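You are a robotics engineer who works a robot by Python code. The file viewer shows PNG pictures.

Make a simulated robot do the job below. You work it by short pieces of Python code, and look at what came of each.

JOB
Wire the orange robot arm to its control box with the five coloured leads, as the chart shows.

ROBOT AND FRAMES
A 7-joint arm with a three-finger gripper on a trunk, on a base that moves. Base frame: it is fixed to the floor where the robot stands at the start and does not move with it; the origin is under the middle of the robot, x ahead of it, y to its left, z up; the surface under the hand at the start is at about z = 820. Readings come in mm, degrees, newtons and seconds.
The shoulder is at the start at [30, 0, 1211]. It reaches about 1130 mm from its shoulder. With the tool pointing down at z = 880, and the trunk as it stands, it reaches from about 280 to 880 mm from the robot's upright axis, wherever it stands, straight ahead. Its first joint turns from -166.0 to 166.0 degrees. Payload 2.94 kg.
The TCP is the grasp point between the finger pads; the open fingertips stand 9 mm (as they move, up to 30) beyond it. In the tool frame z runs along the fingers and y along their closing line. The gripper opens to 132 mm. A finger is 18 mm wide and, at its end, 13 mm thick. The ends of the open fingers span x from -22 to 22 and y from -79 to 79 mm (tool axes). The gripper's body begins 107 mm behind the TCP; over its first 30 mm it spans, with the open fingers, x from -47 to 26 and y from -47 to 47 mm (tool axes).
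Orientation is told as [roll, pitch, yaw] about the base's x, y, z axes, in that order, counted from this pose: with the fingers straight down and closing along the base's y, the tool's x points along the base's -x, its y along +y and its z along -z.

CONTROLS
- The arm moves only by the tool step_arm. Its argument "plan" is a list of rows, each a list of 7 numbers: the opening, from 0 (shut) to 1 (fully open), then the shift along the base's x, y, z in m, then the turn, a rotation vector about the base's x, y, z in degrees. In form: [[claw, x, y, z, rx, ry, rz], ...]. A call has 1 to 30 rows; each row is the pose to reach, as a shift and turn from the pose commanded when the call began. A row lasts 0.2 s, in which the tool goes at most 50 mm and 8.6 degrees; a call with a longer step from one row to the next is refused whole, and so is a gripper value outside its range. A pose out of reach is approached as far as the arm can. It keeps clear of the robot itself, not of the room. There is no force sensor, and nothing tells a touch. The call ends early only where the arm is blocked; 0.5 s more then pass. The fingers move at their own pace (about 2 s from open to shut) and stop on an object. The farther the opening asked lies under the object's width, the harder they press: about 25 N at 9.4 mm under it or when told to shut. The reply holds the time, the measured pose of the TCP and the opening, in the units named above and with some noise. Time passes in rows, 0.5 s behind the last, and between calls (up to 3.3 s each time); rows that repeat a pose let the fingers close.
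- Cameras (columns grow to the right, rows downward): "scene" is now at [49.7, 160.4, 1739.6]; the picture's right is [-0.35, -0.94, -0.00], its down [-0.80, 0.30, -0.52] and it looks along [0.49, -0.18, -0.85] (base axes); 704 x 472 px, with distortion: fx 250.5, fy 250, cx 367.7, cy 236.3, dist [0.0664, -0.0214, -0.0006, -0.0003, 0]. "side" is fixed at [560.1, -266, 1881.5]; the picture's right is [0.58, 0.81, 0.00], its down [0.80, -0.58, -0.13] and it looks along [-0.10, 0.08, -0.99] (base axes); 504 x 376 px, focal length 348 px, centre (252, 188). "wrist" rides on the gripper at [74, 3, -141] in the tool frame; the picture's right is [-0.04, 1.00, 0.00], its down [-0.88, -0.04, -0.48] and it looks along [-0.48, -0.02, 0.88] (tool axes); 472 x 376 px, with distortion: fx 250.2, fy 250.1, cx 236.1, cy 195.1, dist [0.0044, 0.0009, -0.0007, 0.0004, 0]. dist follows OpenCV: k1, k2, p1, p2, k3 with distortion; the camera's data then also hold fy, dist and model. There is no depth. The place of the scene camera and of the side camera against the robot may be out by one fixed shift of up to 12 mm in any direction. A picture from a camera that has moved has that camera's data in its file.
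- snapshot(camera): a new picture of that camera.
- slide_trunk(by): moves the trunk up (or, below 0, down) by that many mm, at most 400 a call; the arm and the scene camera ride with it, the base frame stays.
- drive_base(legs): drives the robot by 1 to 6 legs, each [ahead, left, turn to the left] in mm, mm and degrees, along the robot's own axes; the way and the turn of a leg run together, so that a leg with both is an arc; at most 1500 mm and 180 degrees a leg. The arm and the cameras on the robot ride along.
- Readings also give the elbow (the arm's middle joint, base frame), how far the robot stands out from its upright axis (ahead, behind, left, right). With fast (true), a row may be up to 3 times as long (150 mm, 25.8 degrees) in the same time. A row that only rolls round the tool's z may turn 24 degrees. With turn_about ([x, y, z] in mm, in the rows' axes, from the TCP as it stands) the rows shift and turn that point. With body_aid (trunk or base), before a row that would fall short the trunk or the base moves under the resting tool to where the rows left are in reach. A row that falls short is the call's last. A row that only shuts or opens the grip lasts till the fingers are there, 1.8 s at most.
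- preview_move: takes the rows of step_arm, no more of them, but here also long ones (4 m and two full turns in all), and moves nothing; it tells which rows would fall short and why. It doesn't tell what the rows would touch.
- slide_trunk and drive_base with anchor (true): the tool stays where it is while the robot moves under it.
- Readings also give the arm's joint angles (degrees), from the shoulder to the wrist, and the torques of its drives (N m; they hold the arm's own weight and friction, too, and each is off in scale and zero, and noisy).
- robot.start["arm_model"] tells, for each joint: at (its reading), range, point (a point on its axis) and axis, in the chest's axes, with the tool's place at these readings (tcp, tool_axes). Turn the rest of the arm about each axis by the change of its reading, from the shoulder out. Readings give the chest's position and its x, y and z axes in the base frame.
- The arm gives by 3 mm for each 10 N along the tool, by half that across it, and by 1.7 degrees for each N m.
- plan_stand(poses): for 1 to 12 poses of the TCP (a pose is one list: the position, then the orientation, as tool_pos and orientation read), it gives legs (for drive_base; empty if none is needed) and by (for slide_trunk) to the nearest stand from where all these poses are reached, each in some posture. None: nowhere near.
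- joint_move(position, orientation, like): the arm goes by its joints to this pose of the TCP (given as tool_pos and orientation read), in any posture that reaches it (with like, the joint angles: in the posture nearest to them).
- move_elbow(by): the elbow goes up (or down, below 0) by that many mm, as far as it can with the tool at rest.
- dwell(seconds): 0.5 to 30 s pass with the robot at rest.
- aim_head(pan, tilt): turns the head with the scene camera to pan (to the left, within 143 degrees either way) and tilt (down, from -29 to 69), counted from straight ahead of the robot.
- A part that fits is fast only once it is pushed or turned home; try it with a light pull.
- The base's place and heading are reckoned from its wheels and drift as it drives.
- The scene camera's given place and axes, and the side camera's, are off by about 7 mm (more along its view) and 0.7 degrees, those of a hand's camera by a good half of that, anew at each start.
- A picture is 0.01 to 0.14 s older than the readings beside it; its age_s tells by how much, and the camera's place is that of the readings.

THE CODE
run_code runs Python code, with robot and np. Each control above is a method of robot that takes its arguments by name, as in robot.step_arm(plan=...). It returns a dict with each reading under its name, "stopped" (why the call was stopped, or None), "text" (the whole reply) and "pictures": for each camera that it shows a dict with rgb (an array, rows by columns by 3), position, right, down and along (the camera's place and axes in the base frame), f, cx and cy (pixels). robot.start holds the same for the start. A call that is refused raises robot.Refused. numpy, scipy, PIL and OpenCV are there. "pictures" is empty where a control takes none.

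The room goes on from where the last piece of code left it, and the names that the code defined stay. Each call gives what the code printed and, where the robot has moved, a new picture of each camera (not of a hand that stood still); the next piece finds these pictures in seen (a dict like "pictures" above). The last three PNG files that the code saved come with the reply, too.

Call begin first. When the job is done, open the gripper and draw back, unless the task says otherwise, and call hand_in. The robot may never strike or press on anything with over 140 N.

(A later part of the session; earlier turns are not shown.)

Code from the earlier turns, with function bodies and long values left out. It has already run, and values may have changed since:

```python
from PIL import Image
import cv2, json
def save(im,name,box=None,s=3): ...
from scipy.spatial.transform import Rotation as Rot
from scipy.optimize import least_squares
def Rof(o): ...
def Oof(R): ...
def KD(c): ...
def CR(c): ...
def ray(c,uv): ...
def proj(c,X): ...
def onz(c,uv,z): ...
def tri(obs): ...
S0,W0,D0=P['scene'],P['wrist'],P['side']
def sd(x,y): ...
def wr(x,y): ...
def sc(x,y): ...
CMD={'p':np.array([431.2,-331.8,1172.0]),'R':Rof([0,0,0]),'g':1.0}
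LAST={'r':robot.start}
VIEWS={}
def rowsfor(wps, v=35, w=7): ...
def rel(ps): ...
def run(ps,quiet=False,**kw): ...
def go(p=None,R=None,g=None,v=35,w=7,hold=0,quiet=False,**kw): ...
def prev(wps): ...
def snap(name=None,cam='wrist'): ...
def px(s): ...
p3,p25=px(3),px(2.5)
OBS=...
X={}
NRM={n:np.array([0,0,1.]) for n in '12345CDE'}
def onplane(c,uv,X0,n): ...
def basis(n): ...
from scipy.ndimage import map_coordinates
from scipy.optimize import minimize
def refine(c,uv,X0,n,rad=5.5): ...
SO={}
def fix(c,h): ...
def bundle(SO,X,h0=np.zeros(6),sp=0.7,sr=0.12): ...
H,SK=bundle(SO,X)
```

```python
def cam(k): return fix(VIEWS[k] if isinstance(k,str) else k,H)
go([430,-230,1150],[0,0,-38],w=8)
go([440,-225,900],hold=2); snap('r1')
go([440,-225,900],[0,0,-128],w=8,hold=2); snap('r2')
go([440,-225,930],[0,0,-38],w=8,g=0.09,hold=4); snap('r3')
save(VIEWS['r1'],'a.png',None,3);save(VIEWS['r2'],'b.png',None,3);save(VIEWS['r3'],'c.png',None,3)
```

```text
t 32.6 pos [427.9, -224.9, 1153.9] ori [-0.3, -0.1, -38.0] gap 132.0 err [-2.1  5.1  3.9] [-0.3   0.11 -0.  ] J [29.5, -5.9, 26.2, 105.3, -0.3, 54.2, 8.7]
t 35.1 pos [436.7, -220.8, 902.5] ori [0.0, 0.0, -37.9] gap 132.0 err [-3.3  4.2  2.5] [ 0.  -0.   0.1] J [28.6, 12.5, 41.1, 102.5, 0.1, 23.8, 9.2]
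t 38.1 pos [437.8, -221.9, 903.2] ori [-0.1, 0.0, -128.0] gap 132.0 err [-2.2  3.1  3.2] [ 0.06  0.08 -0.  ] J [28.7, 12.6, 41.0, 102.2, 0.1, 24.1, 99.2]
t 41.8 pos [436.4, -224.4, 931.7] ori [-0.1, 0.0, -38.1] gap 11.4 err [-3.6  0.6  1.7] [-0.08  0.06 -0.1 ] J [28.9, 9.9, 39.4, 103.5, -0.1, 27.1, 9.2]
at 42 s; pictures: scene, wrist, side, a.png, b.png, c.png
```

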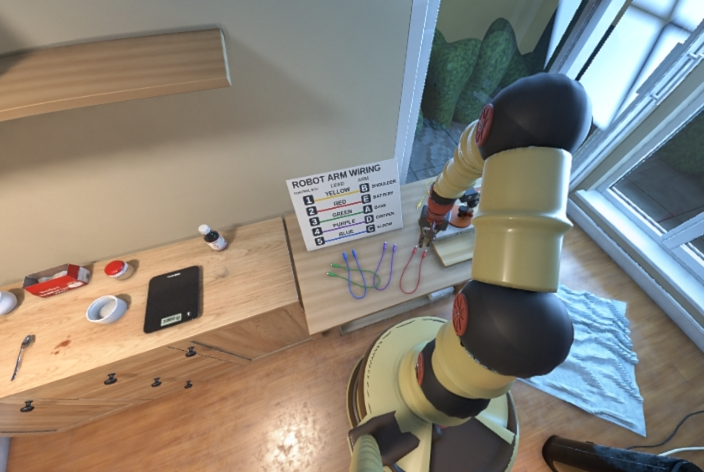

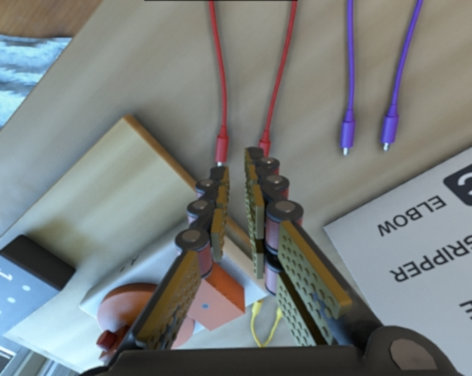

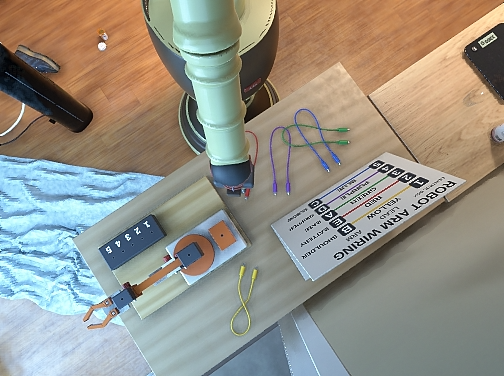

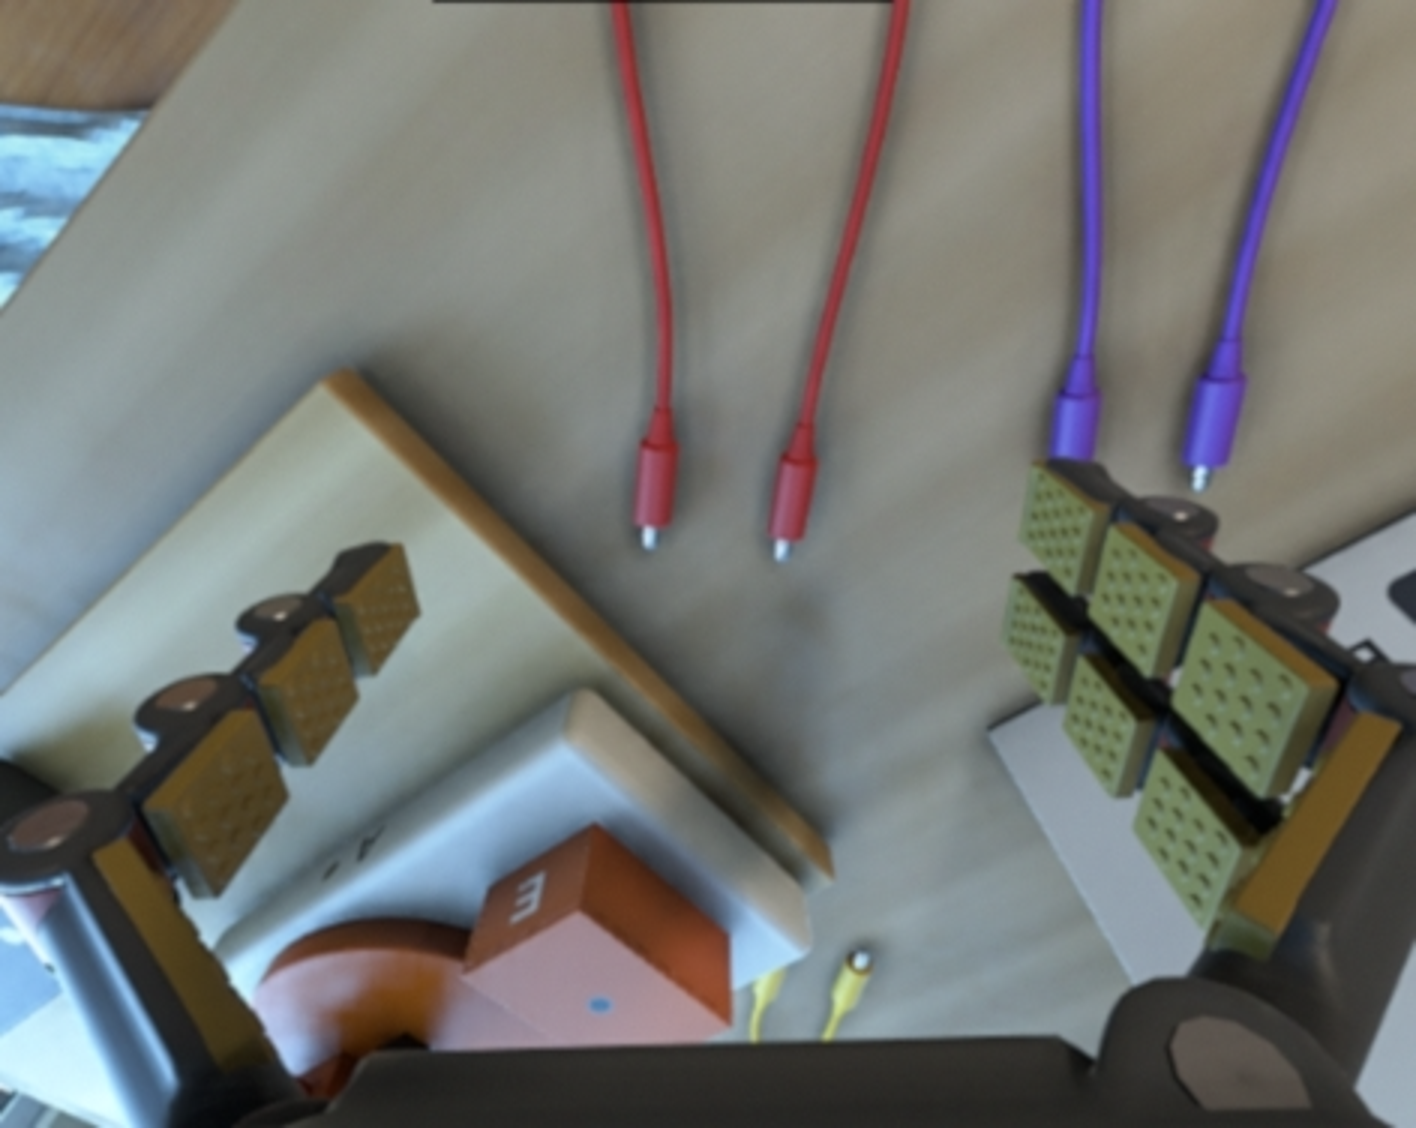

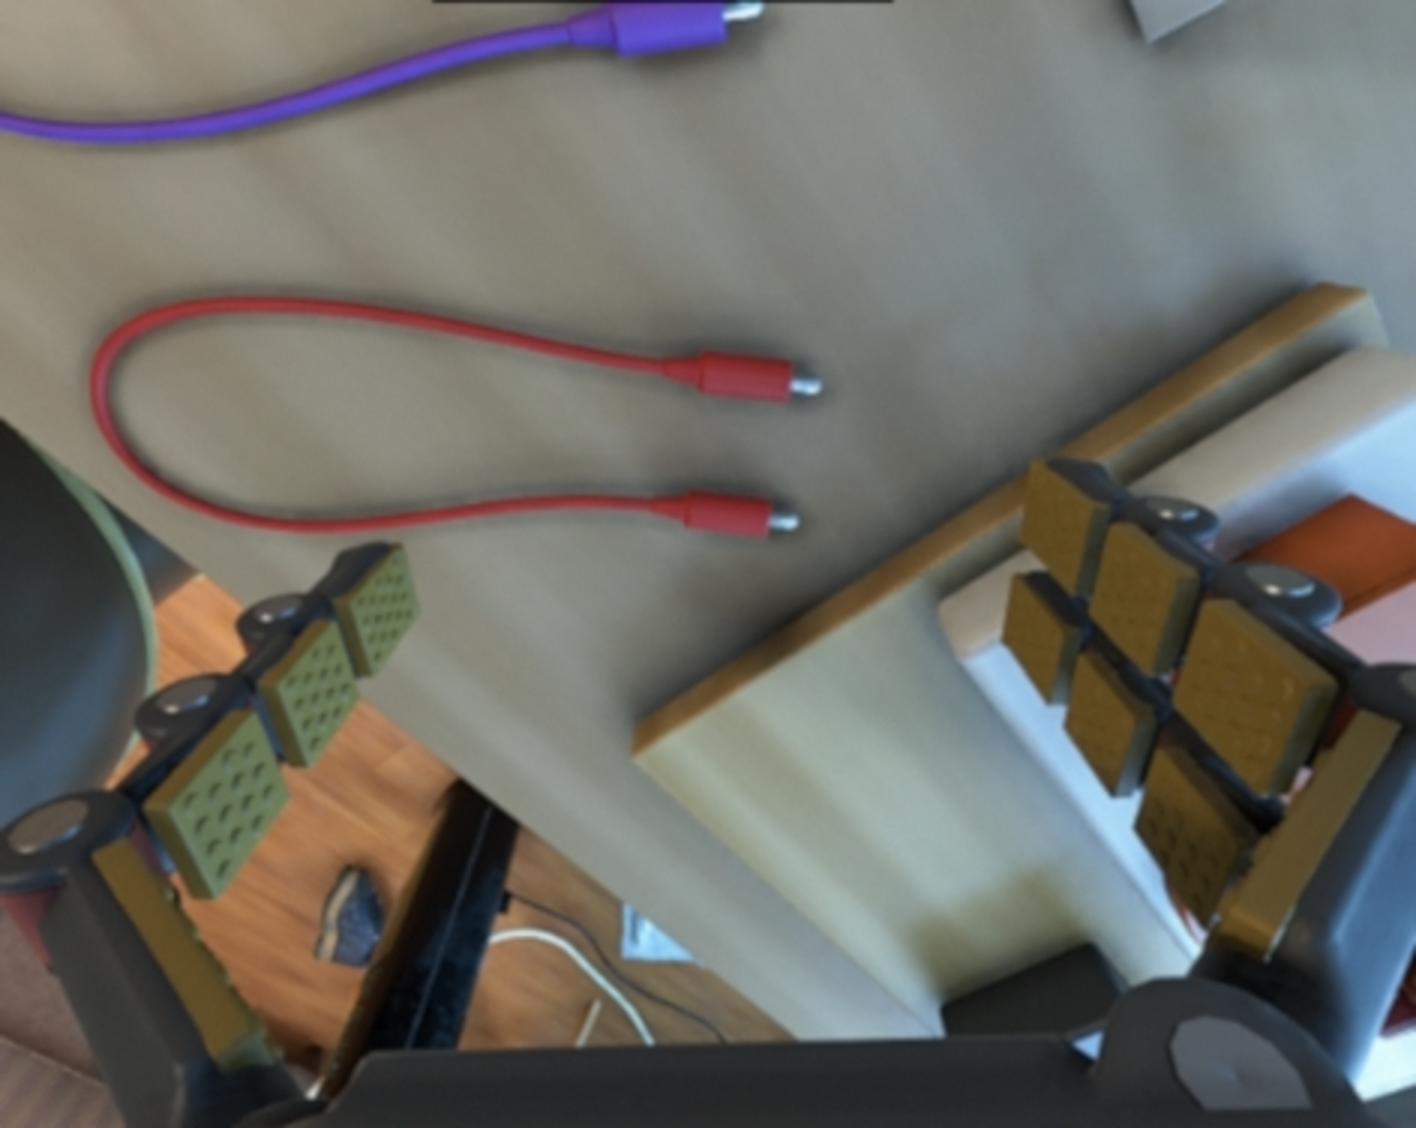

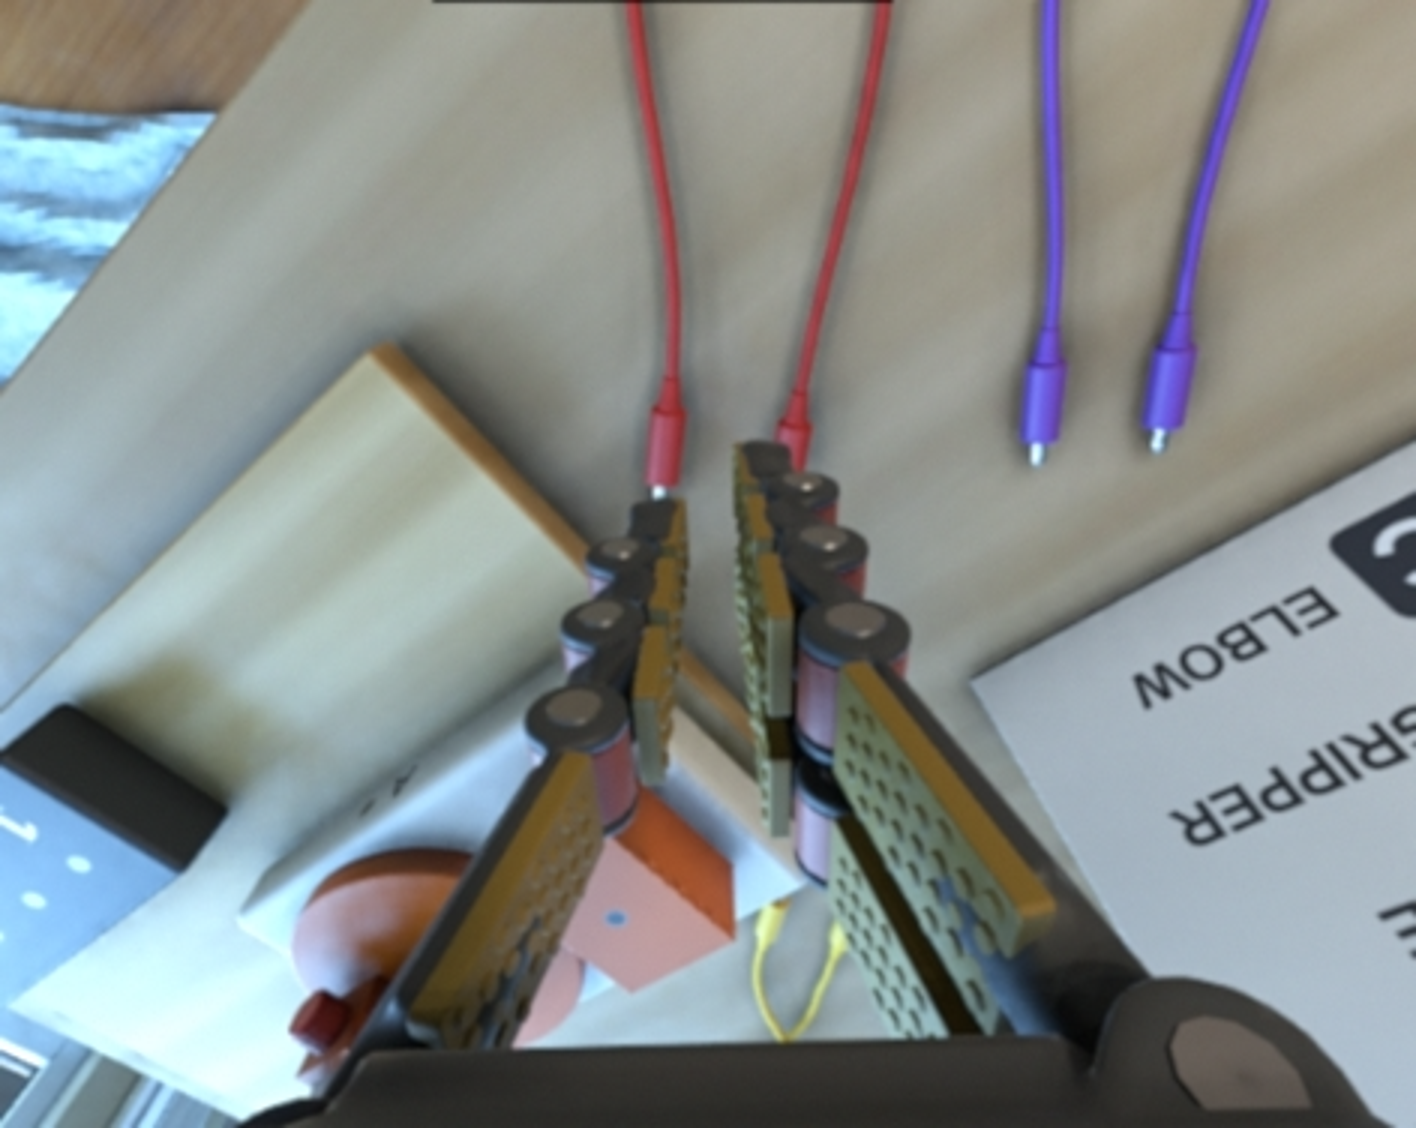

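```python
c=cam('r2');c1=cam('r1')
for n,a,b in [('tip1',(799,521),(649,549)),('front1',(769,518),(652,524)),('rear1',(686,509),(657,445)),('rel1',(652,505),(663,410)),('tip2',(822,386),(780,561)),('front2',(791,382),(787,535)),('rear2',(699,372),(797,460))]:
    print(n,tri([(c,p3(*a)),(c1,p3(*b))]),onz(c,p3(*a),826))
print('dia',np.linalg.norm(onz(c1,p3(637,485),826)-onz(c1,p3(675,487),826)),'pin',np.linalg.norm(onz(c1,p3(641,537),826)-onz(c1,p3(659,538),826)))
# camera in the tool frame
ps=[];Rs=[]
for k,v in VIEWS.items():
    R=Rof(v['to']); cc=cam(k); ps.append(R.T@(cc['position']-v['tp'])); Rs.append(R.T@CR(cc))
print(np.array(ps))
pc=np.mean(ps,0); Rc=Rot.from_matrix(Rs).mean().as_matrix(); print(pc,Rc.T)
TC=dict(cam('r1')); TC['position']=pc; TC['right'],TC['down'],TC['along']=Rc.T
def onx(uv,x): return onplane(TC,uv,np.array([x,0,0.]),np.array([1.,0,0]))
print('closed pair tip',onx(p3(736,444),22),onx(p3(788,442),22),'single',onx(p3(685,501),9),onx(p3(634,503),9))
print('open pair tip',onx(p3(1033,462),22),'single',onx(p3(402,545),9))
print('knuckles',onx(p3(838,492),22),onx(p3(866,548),22),onx(p3(908,630),22))
# cable lengths
pts=[(665,369),(560,352),(450,327),(350,308),(250,302),(170,312),(115,340),(98,385),(112,440),(160,490),(230,518),(320,528),(430,517),(540,503),(600,501),(652,505)]
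Q=np.array([onz(c,p3(*p),822) for p in pts]); print('red cable',np.linalg.norm(np.diff(Q,axis=0),axis=1).sum())
save(VIEWS['r2'],'a.png',(205,105,285,190),12)
```

```text
tip1 (array([ 446.38, -254.65,  825.76]), array([0.17, 0.17])) [ 446.43 -254.73  826.  ]
front1 (array([ 440.18, -247.45,  827.07]), array([0., 0.])) [ 439.95 -247.87  826.  ]
rear1 (array([ 422.46, -229.07,  826.48]), array([0.33, 0.33])) [ 422.32 -228.86  826.  ]
rel1 (array([ 415.71, -220.78,  827.45]), array([0.09, 0.09])) [ 415.23 -221.07  826.  ]
tip2 (array([ 476.66, -225.44,  825.94]), array([0.18, 0.18])) [ 476.67 -225.61  826.  ]
front2 (array([ 470.66, -218.36,  826.47]), array([0.49, 0.49])) [ 470.66 -218.98  826.  ]
rear2 (array([ 452.77, -200.2 ,  826.82]), array([0.41, 0.41])) [ 452.62 -199.92  826.  ]
dia 11.554859113541031 pin 5.670759545800026
[[  76.01    2.04 -137.91]
 [  75.51    1.04 -137.41]
 [  74.91    1.04 -137.41]
 [  76.72    3.14 -137.7 ]
 [  76.17    1.4  -138.67]
 [  77.47    2.02 -139.28]
 [  75.8     3.86 -137.68]
 [  75.58    1.2  -136.9 ]
 [  73.69    2.6  -137.84]
 [  77.01    2.97 -138.52]
 [  74.59    2.09 -138.74]
 [  74.96    2.83 -137.65]
 [  74.6     3.37 -138.65]]
[  75.62    2.28 -138.03] [[-0.04  1.   -0.  ]
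 [-0.88 -0.04 -0.48]
 [-0.48 -0.02  0.88]]
closed pair tip [22.    6.84 27.66] [22.   18.66 27.56] single [ 9.   -5.5  26.65] [  9.   -17.53  26.66]
open pair tip [22.   66.52  7.98] single [  9.   -65.86   7.95]
knuckles [22.   25.14 -4.02] [ 22.    25.86 -28.67] [ 22.    26.71 -53.75]
red cable 363.4331069926842
at 42 s; pictures: a.png
```

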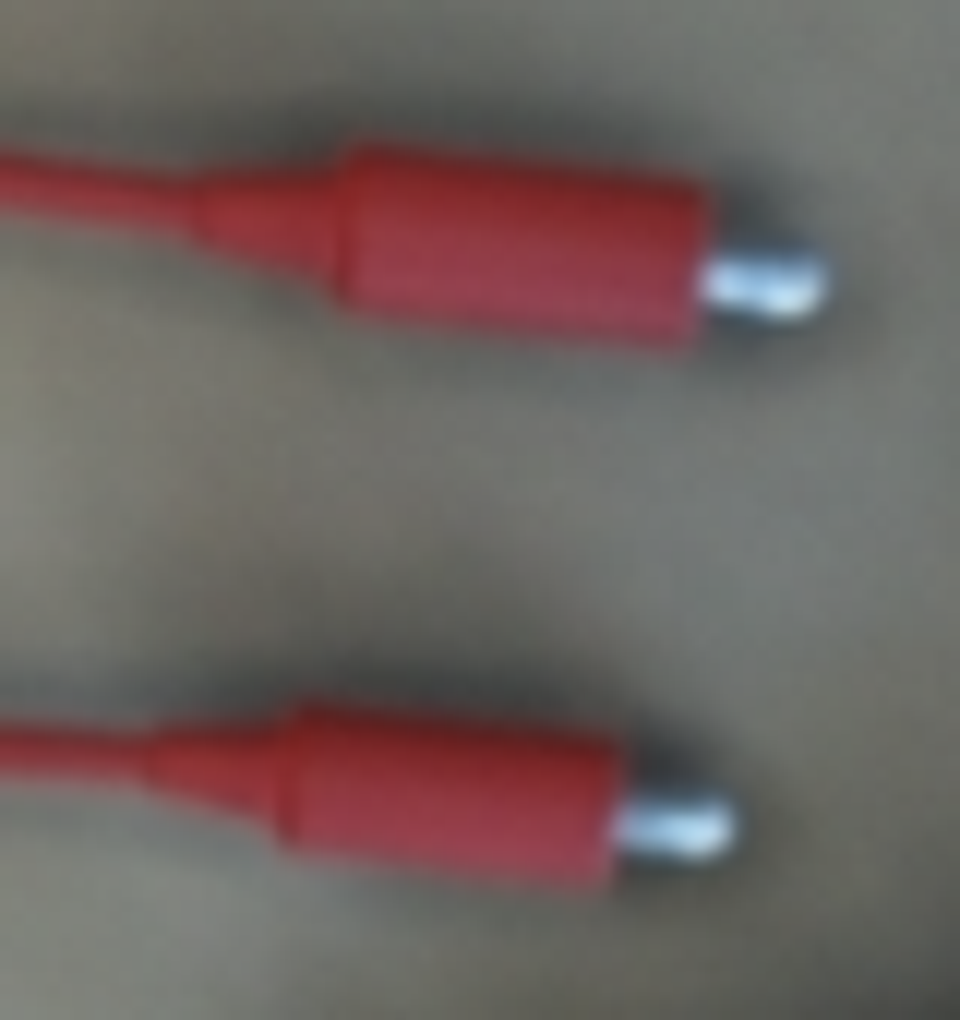

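```python
for k,v in VIEWS.items():
    cc=cam(k); R=CR(cc)@Rc.T; p=cc['position']-R@pc
    print(k,'cam-cmd',p-v['cp'],Rot.from_matrix(R@v['cR'].T).as_rotvec(degrees=True),' read-cam',v['tp']-p)
print('tower base',tri([(cam('v8'),p3(783,705)),(cam('v7'),p3(178,365))]))
print('tower top',tri([(cam('v8'),p3(825,1015)),(S0,(672,470))]))
print('tower top?',[onz(cam('v8'),p3(825,1020),z) for z in (600,700,800,900)])
print('table',onz(cam('v3'),p3(3,241),820),onz(cam('v3'),p3(1410,219),820),onz(cam('v9'),p3(1112,963),820),onz(cam('v1'),p25(358,654),820),onz(cam('v0'),p3(900,781),820))
print('chart',tri([(cam('r1'),p3(989,731)),(cam('v0'),p3(885,535))]),onz(cam('v0'),p3(852,742),820),onz(cam('v9'),p3(798,1010),820))
print(robot.arm_model if hasattr(robot,'arm_model') else '')
```

```text
v0 cam-cmd [-0.25 -0.26 -0.04] [ 0.07  0.04 -0.06]  read-cam [0.25 0.26 0.04]
v1 cam-cmd [-0.98 -0.11  1.59] [ 0.07  0.09 -0.02]  read-cam [-0.12  1.21  0.61]
v2 cam-cmd [-1.42  1.09  3.92] [ 0.06  0.07 -0.01]  read-cam [-0.78  1.21  0.58]
v3 cam-cmd [-0.71  2.32  3.97] [0.11 0.1  0.01]  read-cam [ 1.11 -1.02  0.33]
v4 cam-cmd [-2.47  0.87  0.76] [-0.08  0.03 -0.12]  read-cam [ 0.87  0.53 -0.06]
v5 cam-cmd [-3.75  1.67 -2.04] [0.12 0.02 0.03]  read-cam [2.15 0.53 0.04]
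v6 cam-cmd [-1.54 -0.45  0.2 ] [ 0.25  0.18 -0.15]  read-cam [ 0.24 -1.55  0.8 ]
v7 cam-cmd [-1.39  2.71  2.09] [-0.22 -0.11  0.15]  read-cam [0.89 0.09 1.11]
v8 cam-cmd [-4.1   2.14  1.92] [0.06 0.24 0.13]  read-cam [1.7  0.66 0.28]
v9 cam-cmd [-2.01  1.89  2.51] [ 0.23  0.17 -0.01]  read-cam [ 0.71  0.81 -0.71]
r1 cam-cmd [-2.75  3.38  3.17] [-0.02  0.06  0.11]  read-cam [-0.55  0.82 -0.67]
r2 cam-cmd [-2.64  2.33  2.95] [ 0.06  0.23 -0.11]  read-cam [0.44 0.77 0.25]
r3 cam-cmd [-2.19  1.22  2.16] [0.03 0.13 0.02]  read-cam [-1.41 -0.62 -0.46]
tower base (array([-483.05, -681.24,   -2.65]), array([6.92, 6.92]))
tower top (array([-467.34, -667.86,  684.24]), array([18.62, 18.62]))
tower top? [array([-641.88, -715.21,  600.  ]), array([-477.87, -681.15,  700.  ]), array([-313.86, -647.09,  800.  ]), array([-149.85, -613.03,  900.  ])]
table [ 265.54 -714.97  820.  ] [ 281.26 -137.74  820.  ] [294.1  271.74 820.  ] [ 806.96 -737.08  820.  ] [ 821.3  -181.49  820.  ]
chart (array([ 585.74, -210.69,  820.51]), array([0.38, 0.38])) [ 775.85 -225.18  820.  ] [619.14 221.12 820.  ]
<function Robot.__getattr__.<locals>.call at 0x7fc5e9d3a480>
at 42 s; pictures: none, as the robot has not moved
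```

```python
go([440,-200,1000],[0,0,0],g=1.0)
go([440,20,960],[0,0,0],hold=2); snap('g1')
go([440,100,900],[0,0,60],w=8,hold=2); snap('g2')
save(VIEWS['g1'],'a.png',None,3);save(VIEWS['g2'],'b.png',None,3)
```

```text
t 43.5 pos [437.8, -197.0, 1002.9] ori [0.1, -0.3, 0.0] gap 121.7 err [-2.2  3.   2.9] [ 0.1 -0.3  0. ] J [26.0, 2.4, 35.8, 107.4, 0.4, 34.0, -26.5]
t 46.2 pos [438.1, 22.8, 960.7] ori [-0.2, 0.1, -0.1] gap 131.5 err [-1.9  2.8  0.7] [-0.2  0.1 -0.1] J [-3.1, 1.0, 40.0, 112.2, -0.4, 26.5, 3.5]
t 48.4 pos [439.6, 103.0, 901.4] ori [0.1, 0.3, 60.2] gap 131.5 err [-0.4  3.   1.4] [-0.21  0.24  0.2 ] J [-14.1, 8.4, 43.3, 107.5, -0.3, 20.9, -45.8]
at 48 s; pictures: scene, wrist, side, a.png, b.png
```

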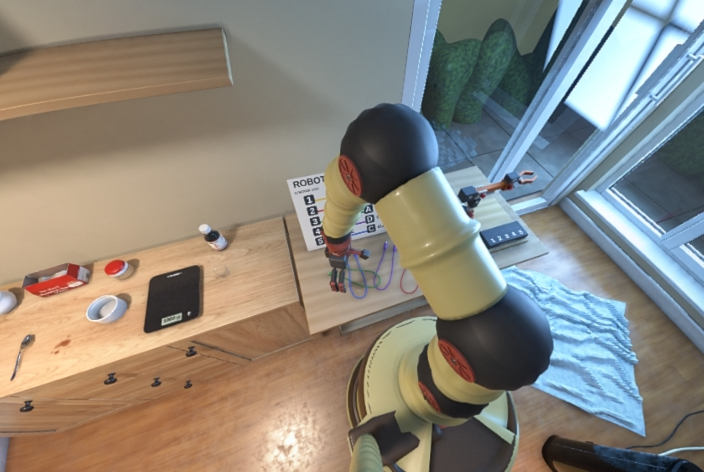

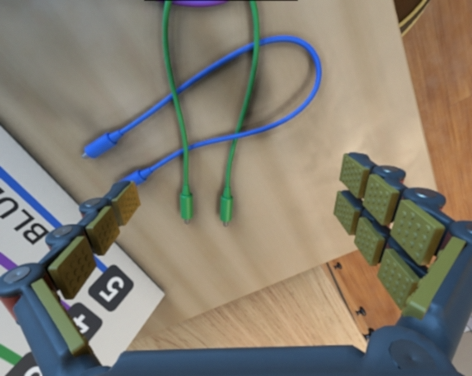

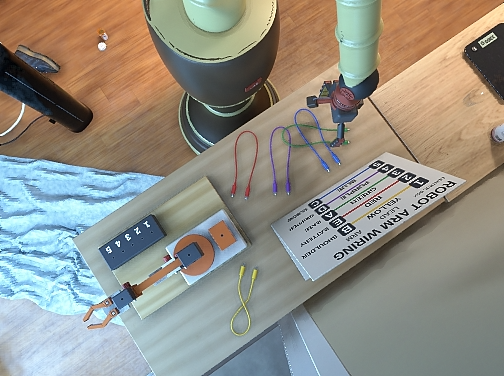

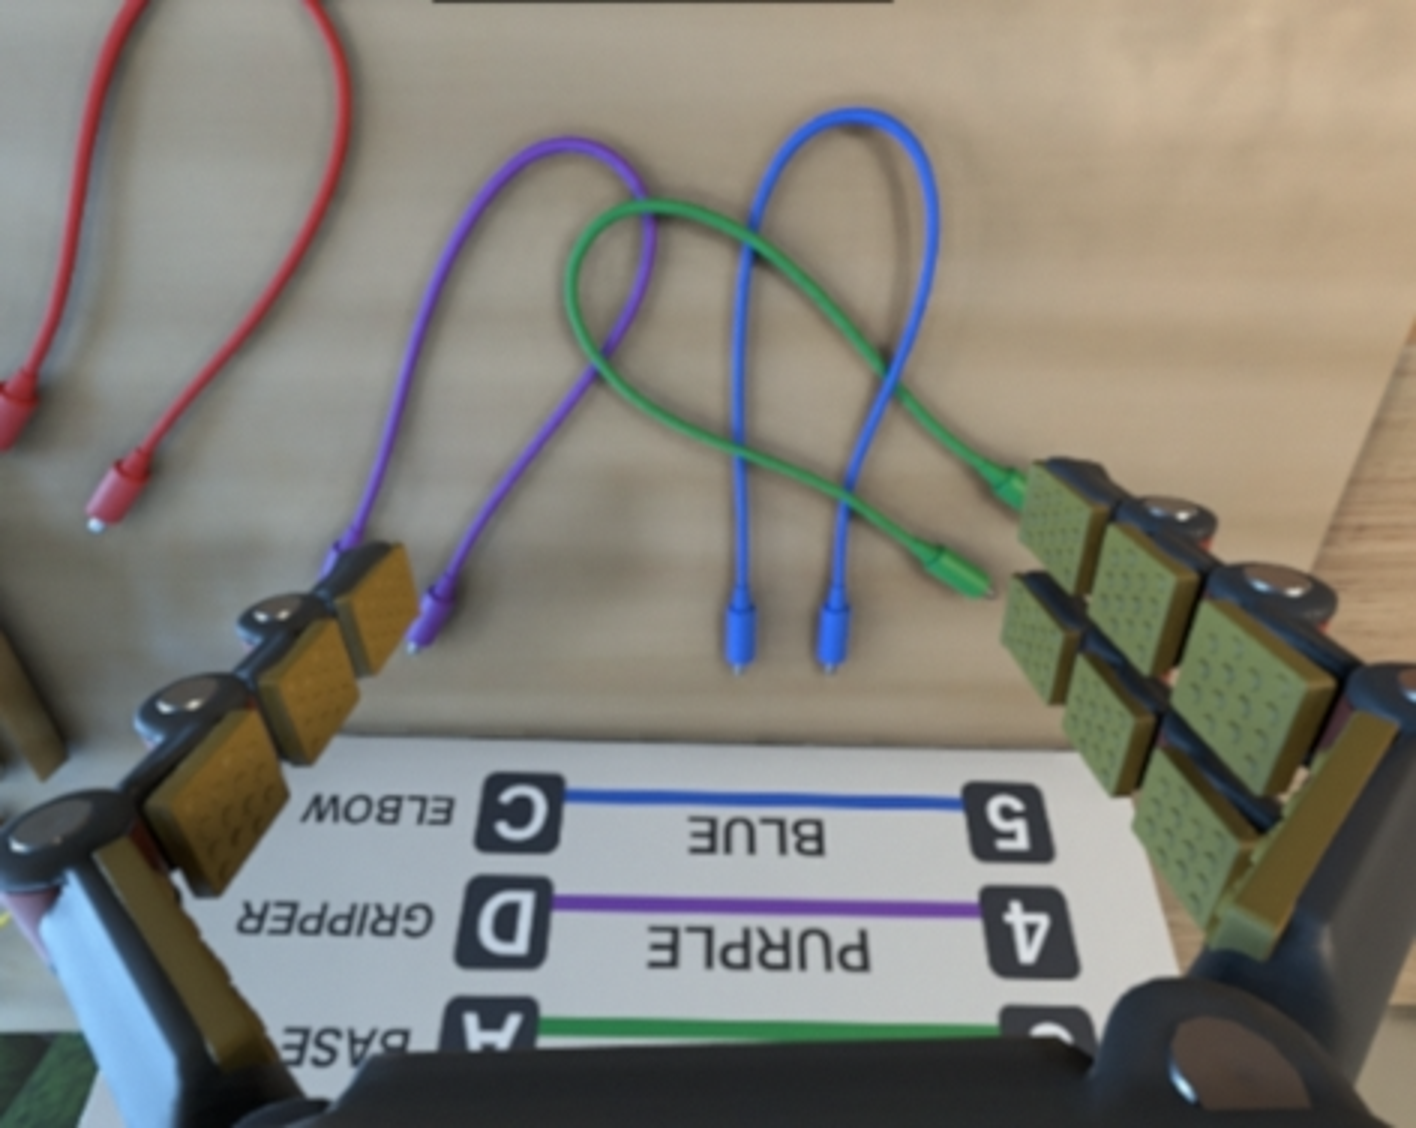

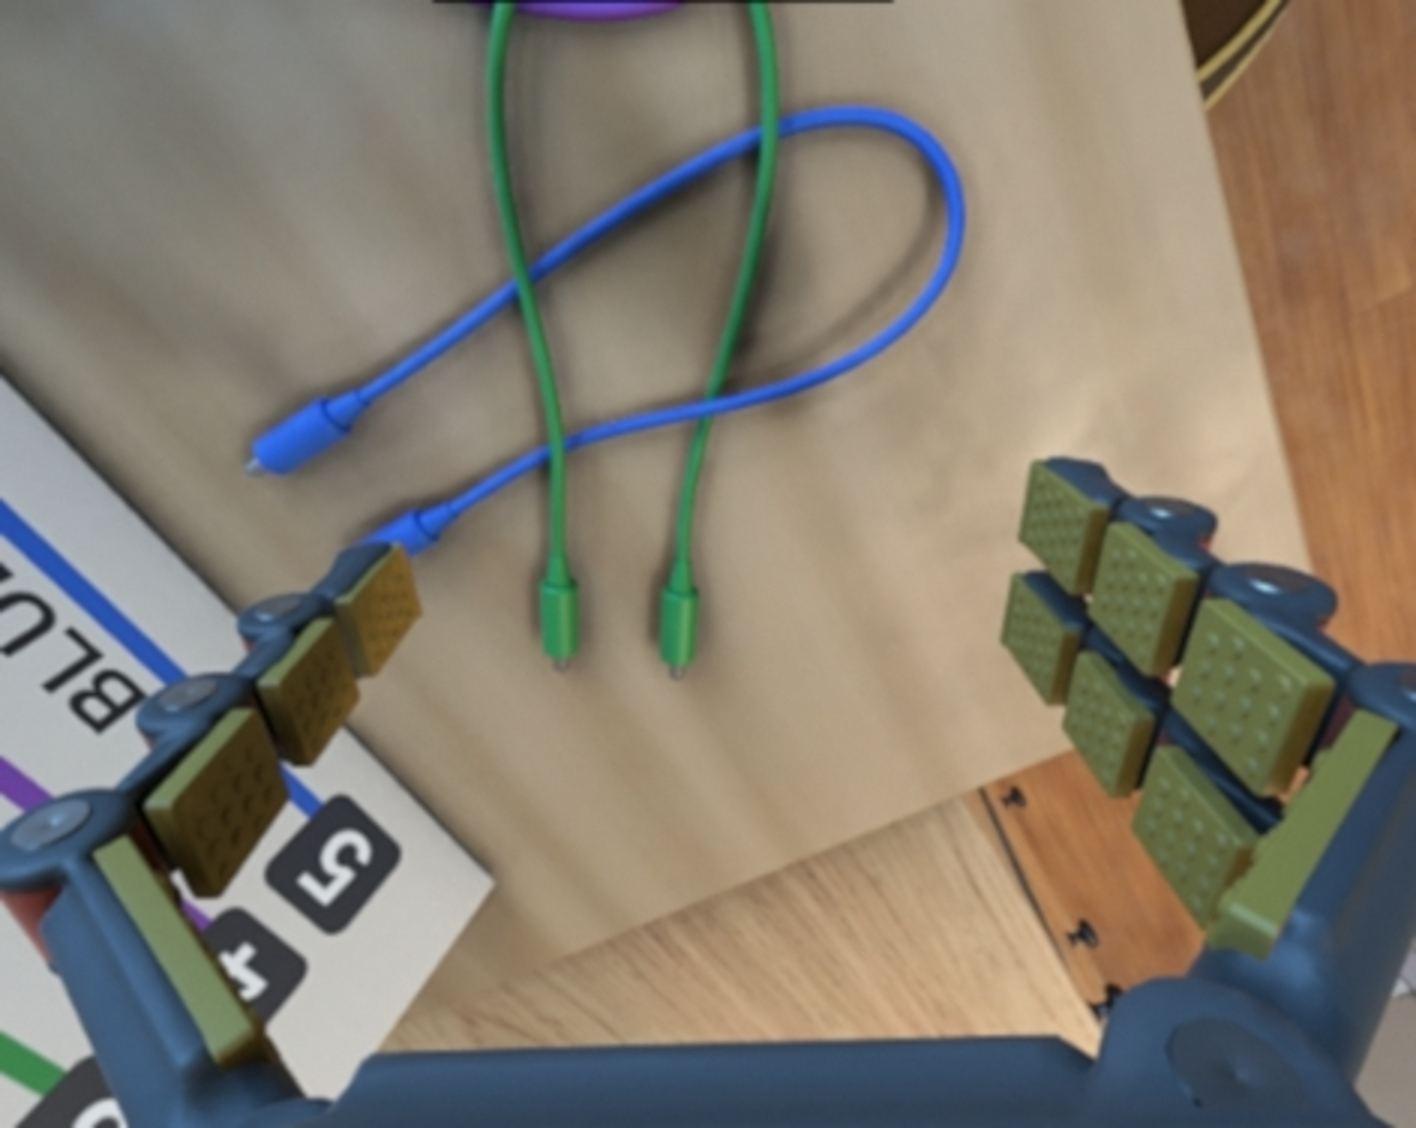

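```python
from scipy.ndimage import gaussian_filter
PIN,BODY,RB=9.5,26.,6.
def circ(tip,a,s,r,n=20):
    u,v=basis(a); t=np.linspace(0,2*np.pi,n,endpoint=False)
    return tip-a*s+r*(np.cos(t)[:,None]*u+np.sin(t)[:,None]*v)
def parts(tip,a):
    return [np.vstack([circ(tip,a,PIN,RB),circ(tip,a,PIN+BODY,RB)]),np.vstack([circ(tip,a,PIN+BODY,4.0),circ(tip,a,PIN+BODY+10,2.7)]),np.vstack([circ(tip,a,PIN+BODY+10,2.3),circ(tip,a,PIN+BODY+16,2.3)])]
def pinpart(tip,a): return np.vstack([circ(tip,a,0,1.0),circ(tip,a,0.8,2.1),circ(tip,a,2.5,2.7),circ(tip,a,PIN,2.7)])
from scipy.spatial import ConvexHull
def sdf(poly,G):
    h=ConvexHull(poly); return (G@h.equations[:,:2].T+h.equations[:,2]).max(-1)
def chroma(rgb,col):
    f=rgb.astype(float)+8; r,g,b=f[...,0],f[...,1],f[...,2]; s=r+g+b
    return {'red':(r-(g+b)/2),'green':(g-(r+b)/2),'blue':(b-r),'purple':(b+0.3*r-1.3*g),'yellow':((r+g)/2-b)}[col]/s*3
def chromaL(rgb,col):
    f=rgb.astype(float); r,g,b=f[...,0],f[...,1],f[...,2]
    return {'red':(r-(g+b)/2),'green':(g-(r+b)/2),'blue':(b-r),'purple':(b+0.3*r-1.3*g),'yellow':((r+g)/2-b)}[col]
def hd(h,e=0): h=np.radians(h);e=np.radians(e); return np.array([np.cos(h)*np.cos(e),np.sin(h)*np.cos(e),np.sin(e)])
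def fitplug(cs,col,tip,h,free3=False,e=0):
    data=[]
    for c in cs:
        pp=proj(c,np.vstack(parts(np.array(tip,float),hd(h,e))[:2])); 
        x0,y0=np.maximum(np.floor(pp.min(0))-6,0).astype(int); x1,y1=np.minimum(np.ceil(pp.max(0))+7,[472,376]).astype(int)
        G=np.stack(np.meshgrid(np.arange(x0,x1),np.arange(y0,y1)),-1).astype(float); m=sdf(pp,G)<5
        data.append((c,G[m],chroma(c['rgb'],col)[y0:y1,x0:x1][m]))
    def un(x): return (np.array([x[0],x[1],x[3]]),hd(x[2],x[4])) if free3 else (np.array([x[0],x[1],tip[2]]),hd(x[2],e))
    def res(x,sg):
        t,a=un(x); out=[]
        for c,G,I in data:
            d=np.min([sdf(proj(c,p),G) for p in parts(t,a)],0); M=1/(1+np.exp(np.clip(d/sg,-30,30)))
            A=np.c_[M,np.ones_like(M)]; k=np.linalg.lstsq(A,I,rcond=None)[0]; out.append((A@k-I)/I.std())
        return np.concatenate(out)
    x=np.array([tip[0],tip[1],h]+([tip[2],e] if free3 else []),float)
    for sg in (1.2,0.55): s=least_squares(res,x,args=(sg,),diff_step=None,x_scale=1); x=s.x
    t,a=un(x); print('fit',col,t,'head %.1f'%x[2],('elev %.1f'%x[4] if free3 else ''),'rms %.2f'%np.sqrt(np.mean(s.fun**2)))
    return t,x[2],(x[4] if free3 else e)
def crop(c,center,half=30,s=12,plugs=(),marks=(),rings=(),gain=1.0):
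    cx,cy=int(round(center[0])),int(round(center[1])); x0,y0=cx-half,cy-half
    I=Image.fromarray(np.clip(c['rgb']*gain,0,255).astype(np.uint8)).crop((x0,y0,x0+2*half,y0+2*half)).resize((2*half*s,2*half*s),Image.BICUBIC); A=np.array(I)
    T=lambda p:np.round((np.atleast_2d(p)-[x0,y0]+.5)*s-.5).astype(np.int32)
    for tip,a in plugs:
        for p in parts(tip,a)[:2]+[pinpart(tip,a)]: cv2.polylines(A,[cv2.convexHull(T(proj(c,p)))],True,(255,255,255),1,cv2.LINE_AA)
    for m in marks: cv2.drawMarker(A,tuple(int(v) for v in T(proj(c,m))[0]),(255,255,0),cv2.MARKER_CROSS,12,1)
    for X0,n in rings: cv2.polylines(A,[T(proj(c,circ(X0,n,0,4.0,32)))],True,(255,255,0),1,cv2.LINE_AA)
    for i in range(0,2*half):
        if (x0+i)%10==0: cv2.line(A,(int((i+.5)*s),0),(int((i+.5)*s),8),(255,255,0)); cv2.putText(A,str(x0+i),(int((i+.5)*s)-14,22),0,.45,(255,255,0))
        if (y0+i)%10==0: cv2.line(A,(0,int((i+.5)*s)),(8,int((i+.5)*s)),(255,255,0)); cv2.putText(A,str(y0+i),(10,int((i+.5)*s)+5),0,.45,(255,255,0))
    return A
def show(name,*As): Image.fromarray(np.hstack(As)).save(name)
def guess(c,uvtip,uvrear,z=826):
    t=onz(c,uvtip,z); d=t-onz(c,uvrear,z); return t,np.degrees(np.arctan2(d[1],d[0]))
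g1,g2=cam('g1'),cam('g2')
t,h=guess(g2,p3(562,670),p3(558,585)); print(t,h)
t,h,e=fitplug([g2],'green',t,h); fitplug([g1],'green',t,h); t3,h3,e3=fitplug([g1,g2],'green',t,h,True)
show('a.png',crop(g2,proj(g2,t-20*hd(h)),plugs=[(t,hd(h))]),crop(g1,proj(g1,t-20*hd(h)),plugs=[(t,hd(h))]))
tr,hr,er=fitplug([cam('r1'),cam('r2')],'red',[446.4,-254.7,826],-46,True)
show('b.png',*[crop(cam(k),proj(cam(k),tr-20*hd(hr)),plugs=[(tr,hd(hr,er))]) for k in('r1','r2')])
def clen(c,pts,z=824):
    Q=np.array([onz(c,p3(*p),z) for p in pts]); return np.linalg.norm(np.diff(Q,axis=0),axis=1).sum()
print('blue',clen(g1,[(741,585),(740,450),(741,300),(755,215),(785,150),(820,124),(860,116),(900,132),(928,180),(932,240),(915,320),(885,400),(852,480),(840,540),(837,585)]))
print('purple',clen(g1,[(355,528),(385,450),(412,340),(440,270),(480,200),(525,158),(570,145),(615,163),(645,205),(648,260),(625,325),(585,385),(520,465),(470,540),(450,578)]))
```

```text
[521.55 137.14 826.  ] 54.72777988653596
fit green [522.02 137.44 826.  ] head 54.0  rms 0.19
fit green [521.73 137.35 826.  ] head 54.3  rms 0.18
fit green [524.26 139.27 822.12] head 54.5 elev 1.8 rms 0.18
fit red [ 445.77 -253.33  825.2 ] head -47.4 elev -2.4 rms 0.36
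blue 365.8018607044648
purple 366.515453286698
at 48 s; pictures: a.png, b.png
```

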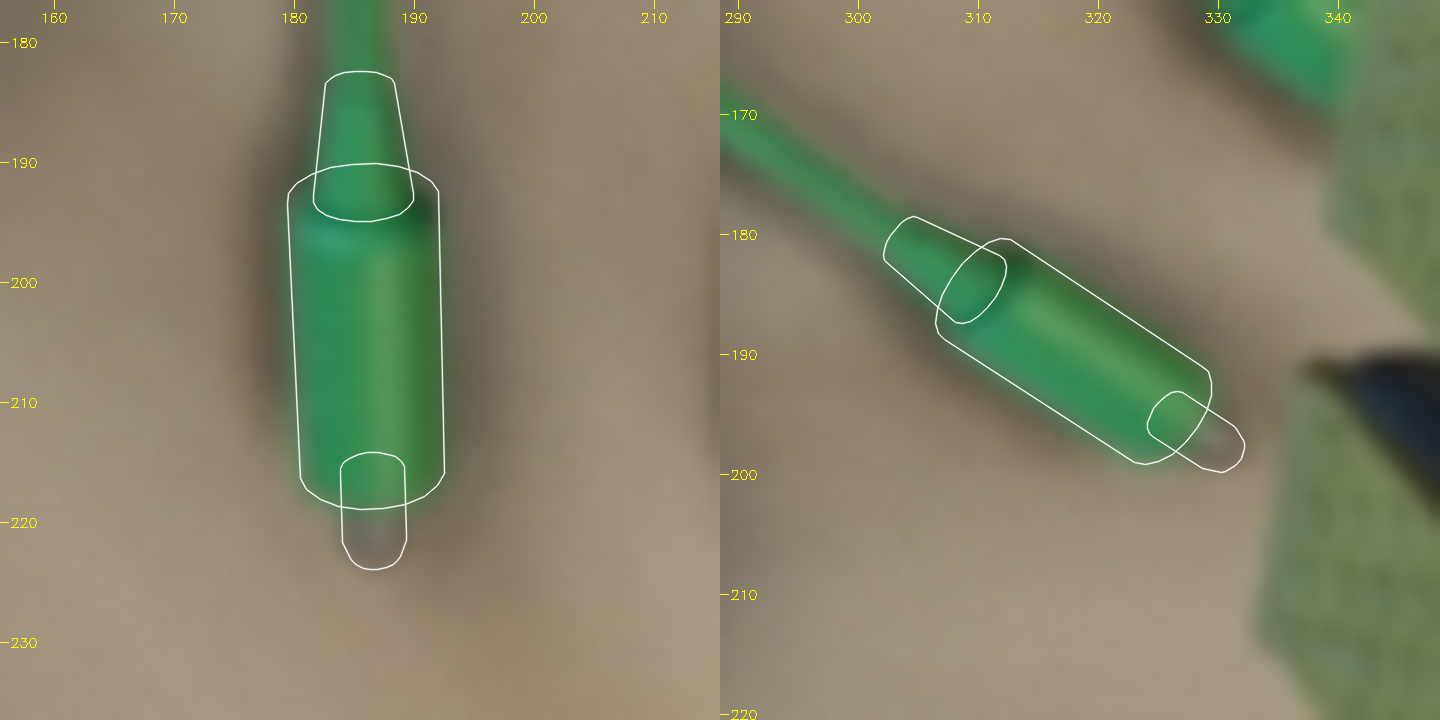

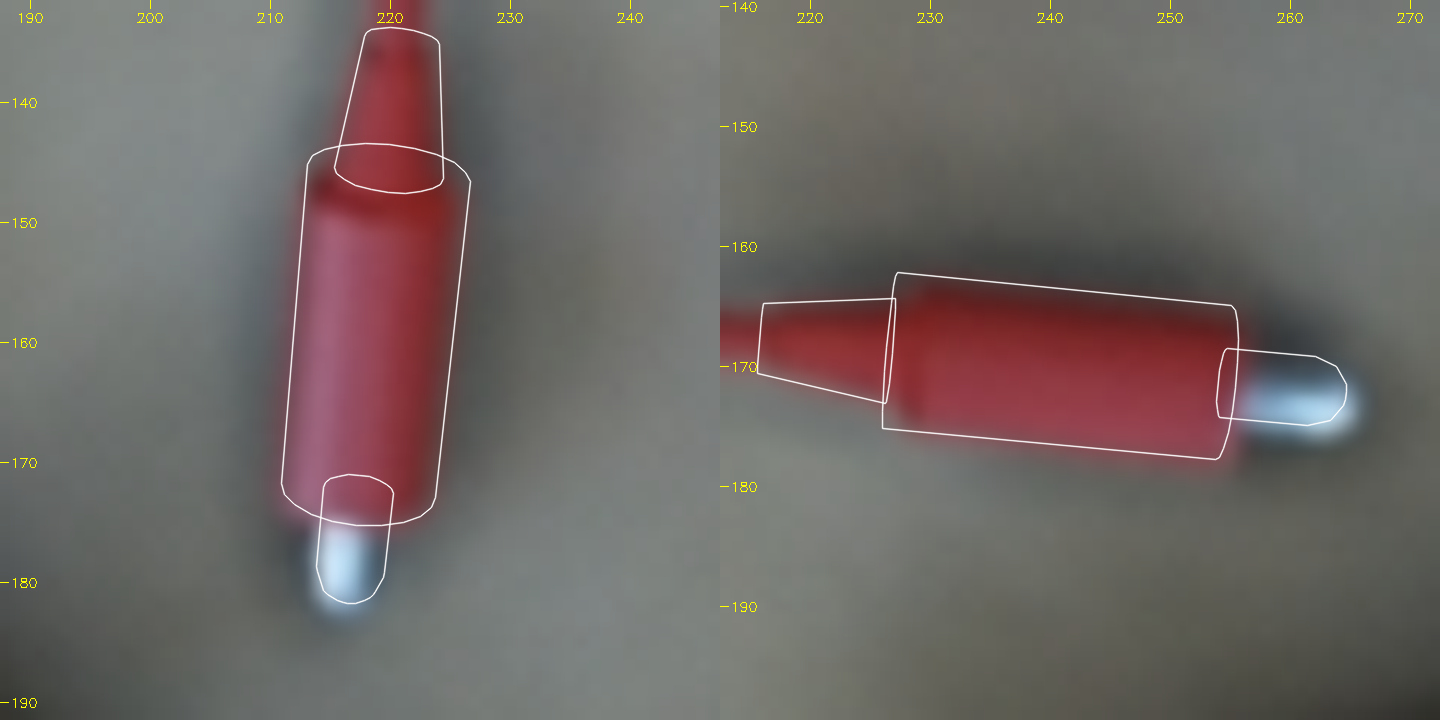

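```python
def chroma(rgb,col):
    L=chromaL(rgb,col); s=rgb.astype(float).sum(2)+24
    return L/np.sqrt(s)
def pose(c):
    cc=cam(c); R=CR(cc)@Rc.T; return cc['position']-R@pc,R
def servo(p,R=None,n=3,tol=0.35,name=None,v=20,rot=True):
    p=np.array(p,float); R=CMD['R'] if R is None else (Rof(R) if np.shape(R)==(3,) else R)
    for i in range(n+1):
        c=snap(name); q,Q=pose(c); e=p-q; er=Rot.from_matrix(R@Q.T).as_rotvec(degrees=True)
        if (np.linalg.norm(e)<tol and (np.linalg.norm(er)<0.5 or not rot)) or i==n: break
        go(CMD['p']+e,(Rot.from_rotvec(er,degrees=True).as_matrix()@CMD['R']) if (rot and np.linalg.norm(er)>0.4) else CMD['R'],v=v,hold=1,quiet=True)
    print('servo its',i,'at',q,'res',e,er,'read',LAST['r']['tool_pos'],'gap',LAST['r']['finger_gap']); return c
def totool(c,X): p,R=pose(c); return R.T@(np.array(X)-p)
t,h,e=fitplug([g2],'green',t,h)
Rg=Rof([0,0,h]); pg=t-33.5*hd(h); pg[2]=849.5
go(pg+[0,0,25],Rg,g=0.23,hold=6); c=servo(pg+[0,0,25],Rg,name='g3')
t2,h2,_=fitplug([cam(c)],'green',t,h); print(totool(c,t2))
show('a.png',crop(cam(c),proj(cam(c),t-20*hd(h)),half=45,s=10,plugs=[(t2,hd(h2))]))
```

```text
fit green [522.29 137.62 826.  ] head 53.9  rms 0.17
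t 50.2 pos [500.4, 114.5, 876.0] ori [0.0, 0.2, 54.0] gap 30.1 err [-2.17  3.96  1.5 ] [-0.16  0.12  0.07] J [-13.5, 17.0, 41.8, 97.9, -0.2, 23.1, -40.2]
servo its 3 at [503.05 112.91 873.88] res [-0.48 -2.37  0.62] [ 0.19 -0.05  0.03] read [502.7, 110.9, 874.8] gap 30.1
fit green [522.4  139.36 826.  ] head 53.8  rms 0.23
[-32.92   0.01  47.78]
at 52 s; pictures: scene, wrist, side, a.png
```

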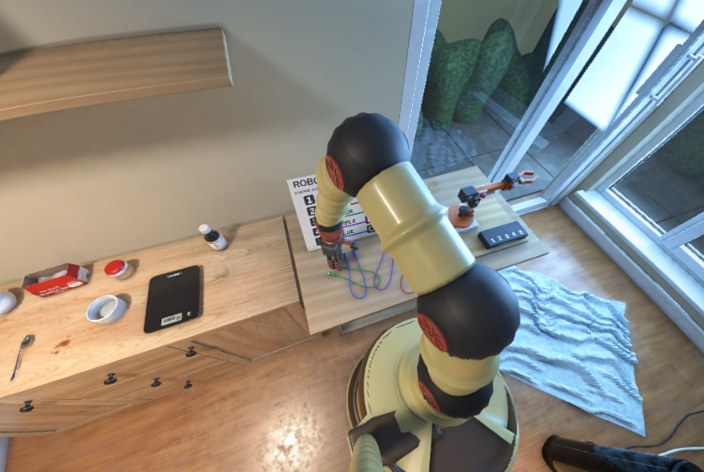

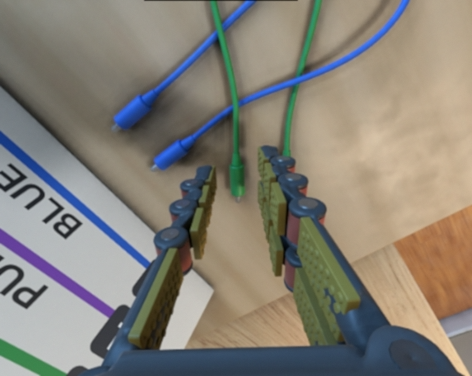

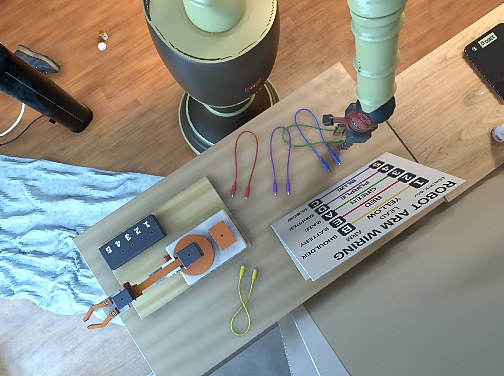

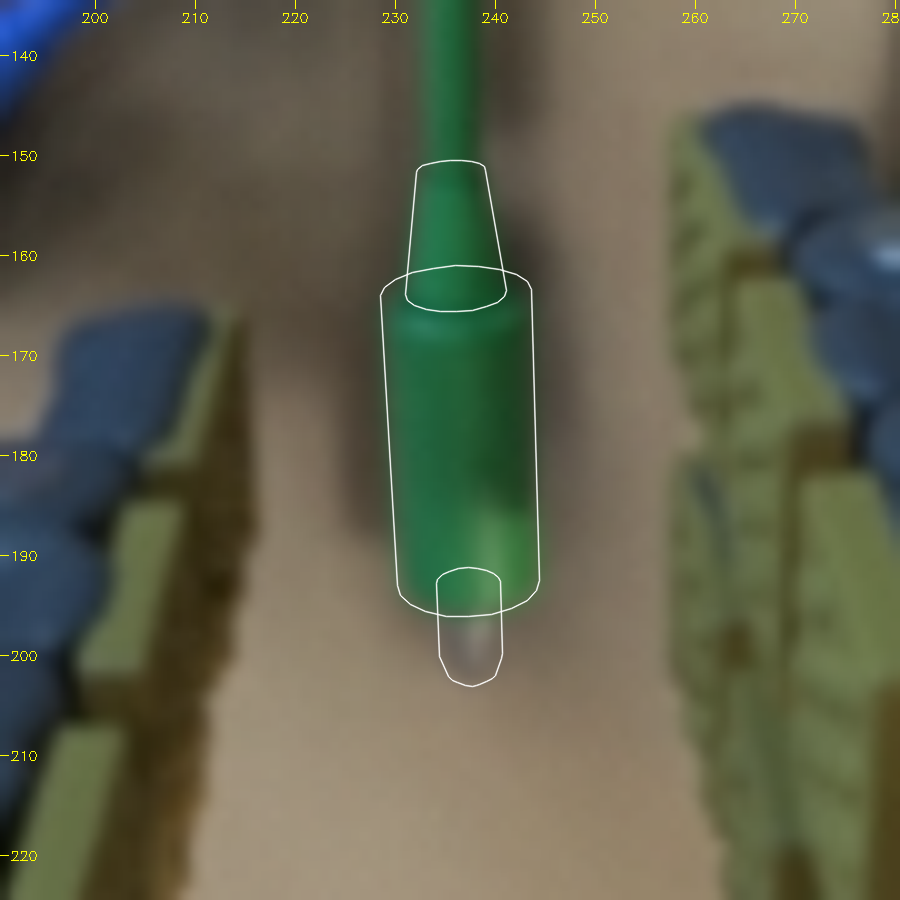

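```python
def probe():
    c=snap(); tt,hh,_=fitplug([cam(c)],'green',t,h); print('   cam',pose(c)[0],'read',LAST['r']['tool_pos'],'cmd',CMD['p'],'tool-rel',totool(c,tt), 'age',c['age_s'])
probe();probe()
for i in range(2):
    LAST['r']=robot.dwell(seconds=1.0); probe()
for d in ([0,1,0],[0,1,0],[0,-1,0],[0,-1,0],[1,0,0],[-1,0,0]):
    r=go(CMD['p']+d,hold=1,quiet=True); print(d, 'pic in reply',pose(r['pictures']['wrist'])[0] if 'wrist' in r['pictures'] else None); probe()
```

```text
fit green [522.38 139.38 826.  ] head 53.9  rms 0.23
   cam [503.05 112.91 873.88] read [502.7, 110.9, 874.8] cmd [504.47 108.49 873.33] tool-rel [-32.93   0.03  47.78] age 0.099
fit green [522.39 139.37 826.  ] head 53.9  rms 0.23
   cam [503.05 112.91 873.88] read [502.7, 110.9, 874.8] cmd [504.47 108.49 873.33] tool-rel [-32.93   0.02  47.78] age 0.099
fit green [522.1  139.09 826.  ] head 53.8  rms 0.22
   cam [502.98 112.83 874.  ] read [502.6, 110.8, 874.9] cmd [504.47 108.49 873.33] tool-rel [-32.62   0.09  47.9 ] age 0.103
fit green [522.13 139.17 826.  ] head 53.8  rms 0.22
   cam [502.98 112.93 874.  ] read [502.6, 110.9, 874.9] cmd [504.47 108.49 873.33] tool-rel [-32.63   0.05  47.9 ] age 0.107
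[0, 1, 0] pic in reply None
fit green [522.19 138.63 826.  ] head 53.8  rms 0.23
   cam [503.08 112.76 873.93] read [501.8, 113.2, 874.8] cmd [504.47 109.49 873.33] tool-rel [-32.27  -0.23  47.85] age 0.125
[0, 1, 0] pic in reply None
fit green [521.98 137.79 826.  ] head 53.8  rms 0.21
   cam [503.18 112.79 873.94] read [501.9, 113.2, 874.9] cmd [504.47 110.49 873.33] tool-rel [-31.39  -0.51  47.87] age 0.127
[0, -1, 0] pic in reply None
fit green [522.59 137.77 826.  ] head 53.9  rms 0.22
   cam [503.35 111.39 876.04] read [503.7, 112.4, 873.0] cmd [504.47 109.49 873.33] tool-rel [-32.76  -0.11  49.97] age 0.096
[0, -1, 0] pic in reply None
fit green [521.69 138.35 826.  ] head 53.9  rms 0.22
   cam [502.51 111.75 874.68] read [501.9, 111.2, 874.2] cmd [504.47 108.49 873.33] tool-rel [-32.89   0.13  48.62] age 0.098
[1, 0, 0] pic in reply None
fit green [522.19 137.33 826.  ] head 54.2  rms 0.23
   cam [504.26 110.19 874.79] read [503.1, 111.0, 874.9] cmd [505.47 108.49 873.33] tool-rel [-32.71   1.38  48.65] age 0.1
[-1, 0, 0] pic in reply None
fit green [522.18 138.8  826.  ] head 54.0  rms 0.22
   cam [502.58 110.83 875.49] read [502.4, 111.6, 876.5] cmd [504.47 108.49 873.33] tool-rel [-34.17   0.7   49.47] age 0.102
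at 57 s; pictures: scene, wrist, side
```

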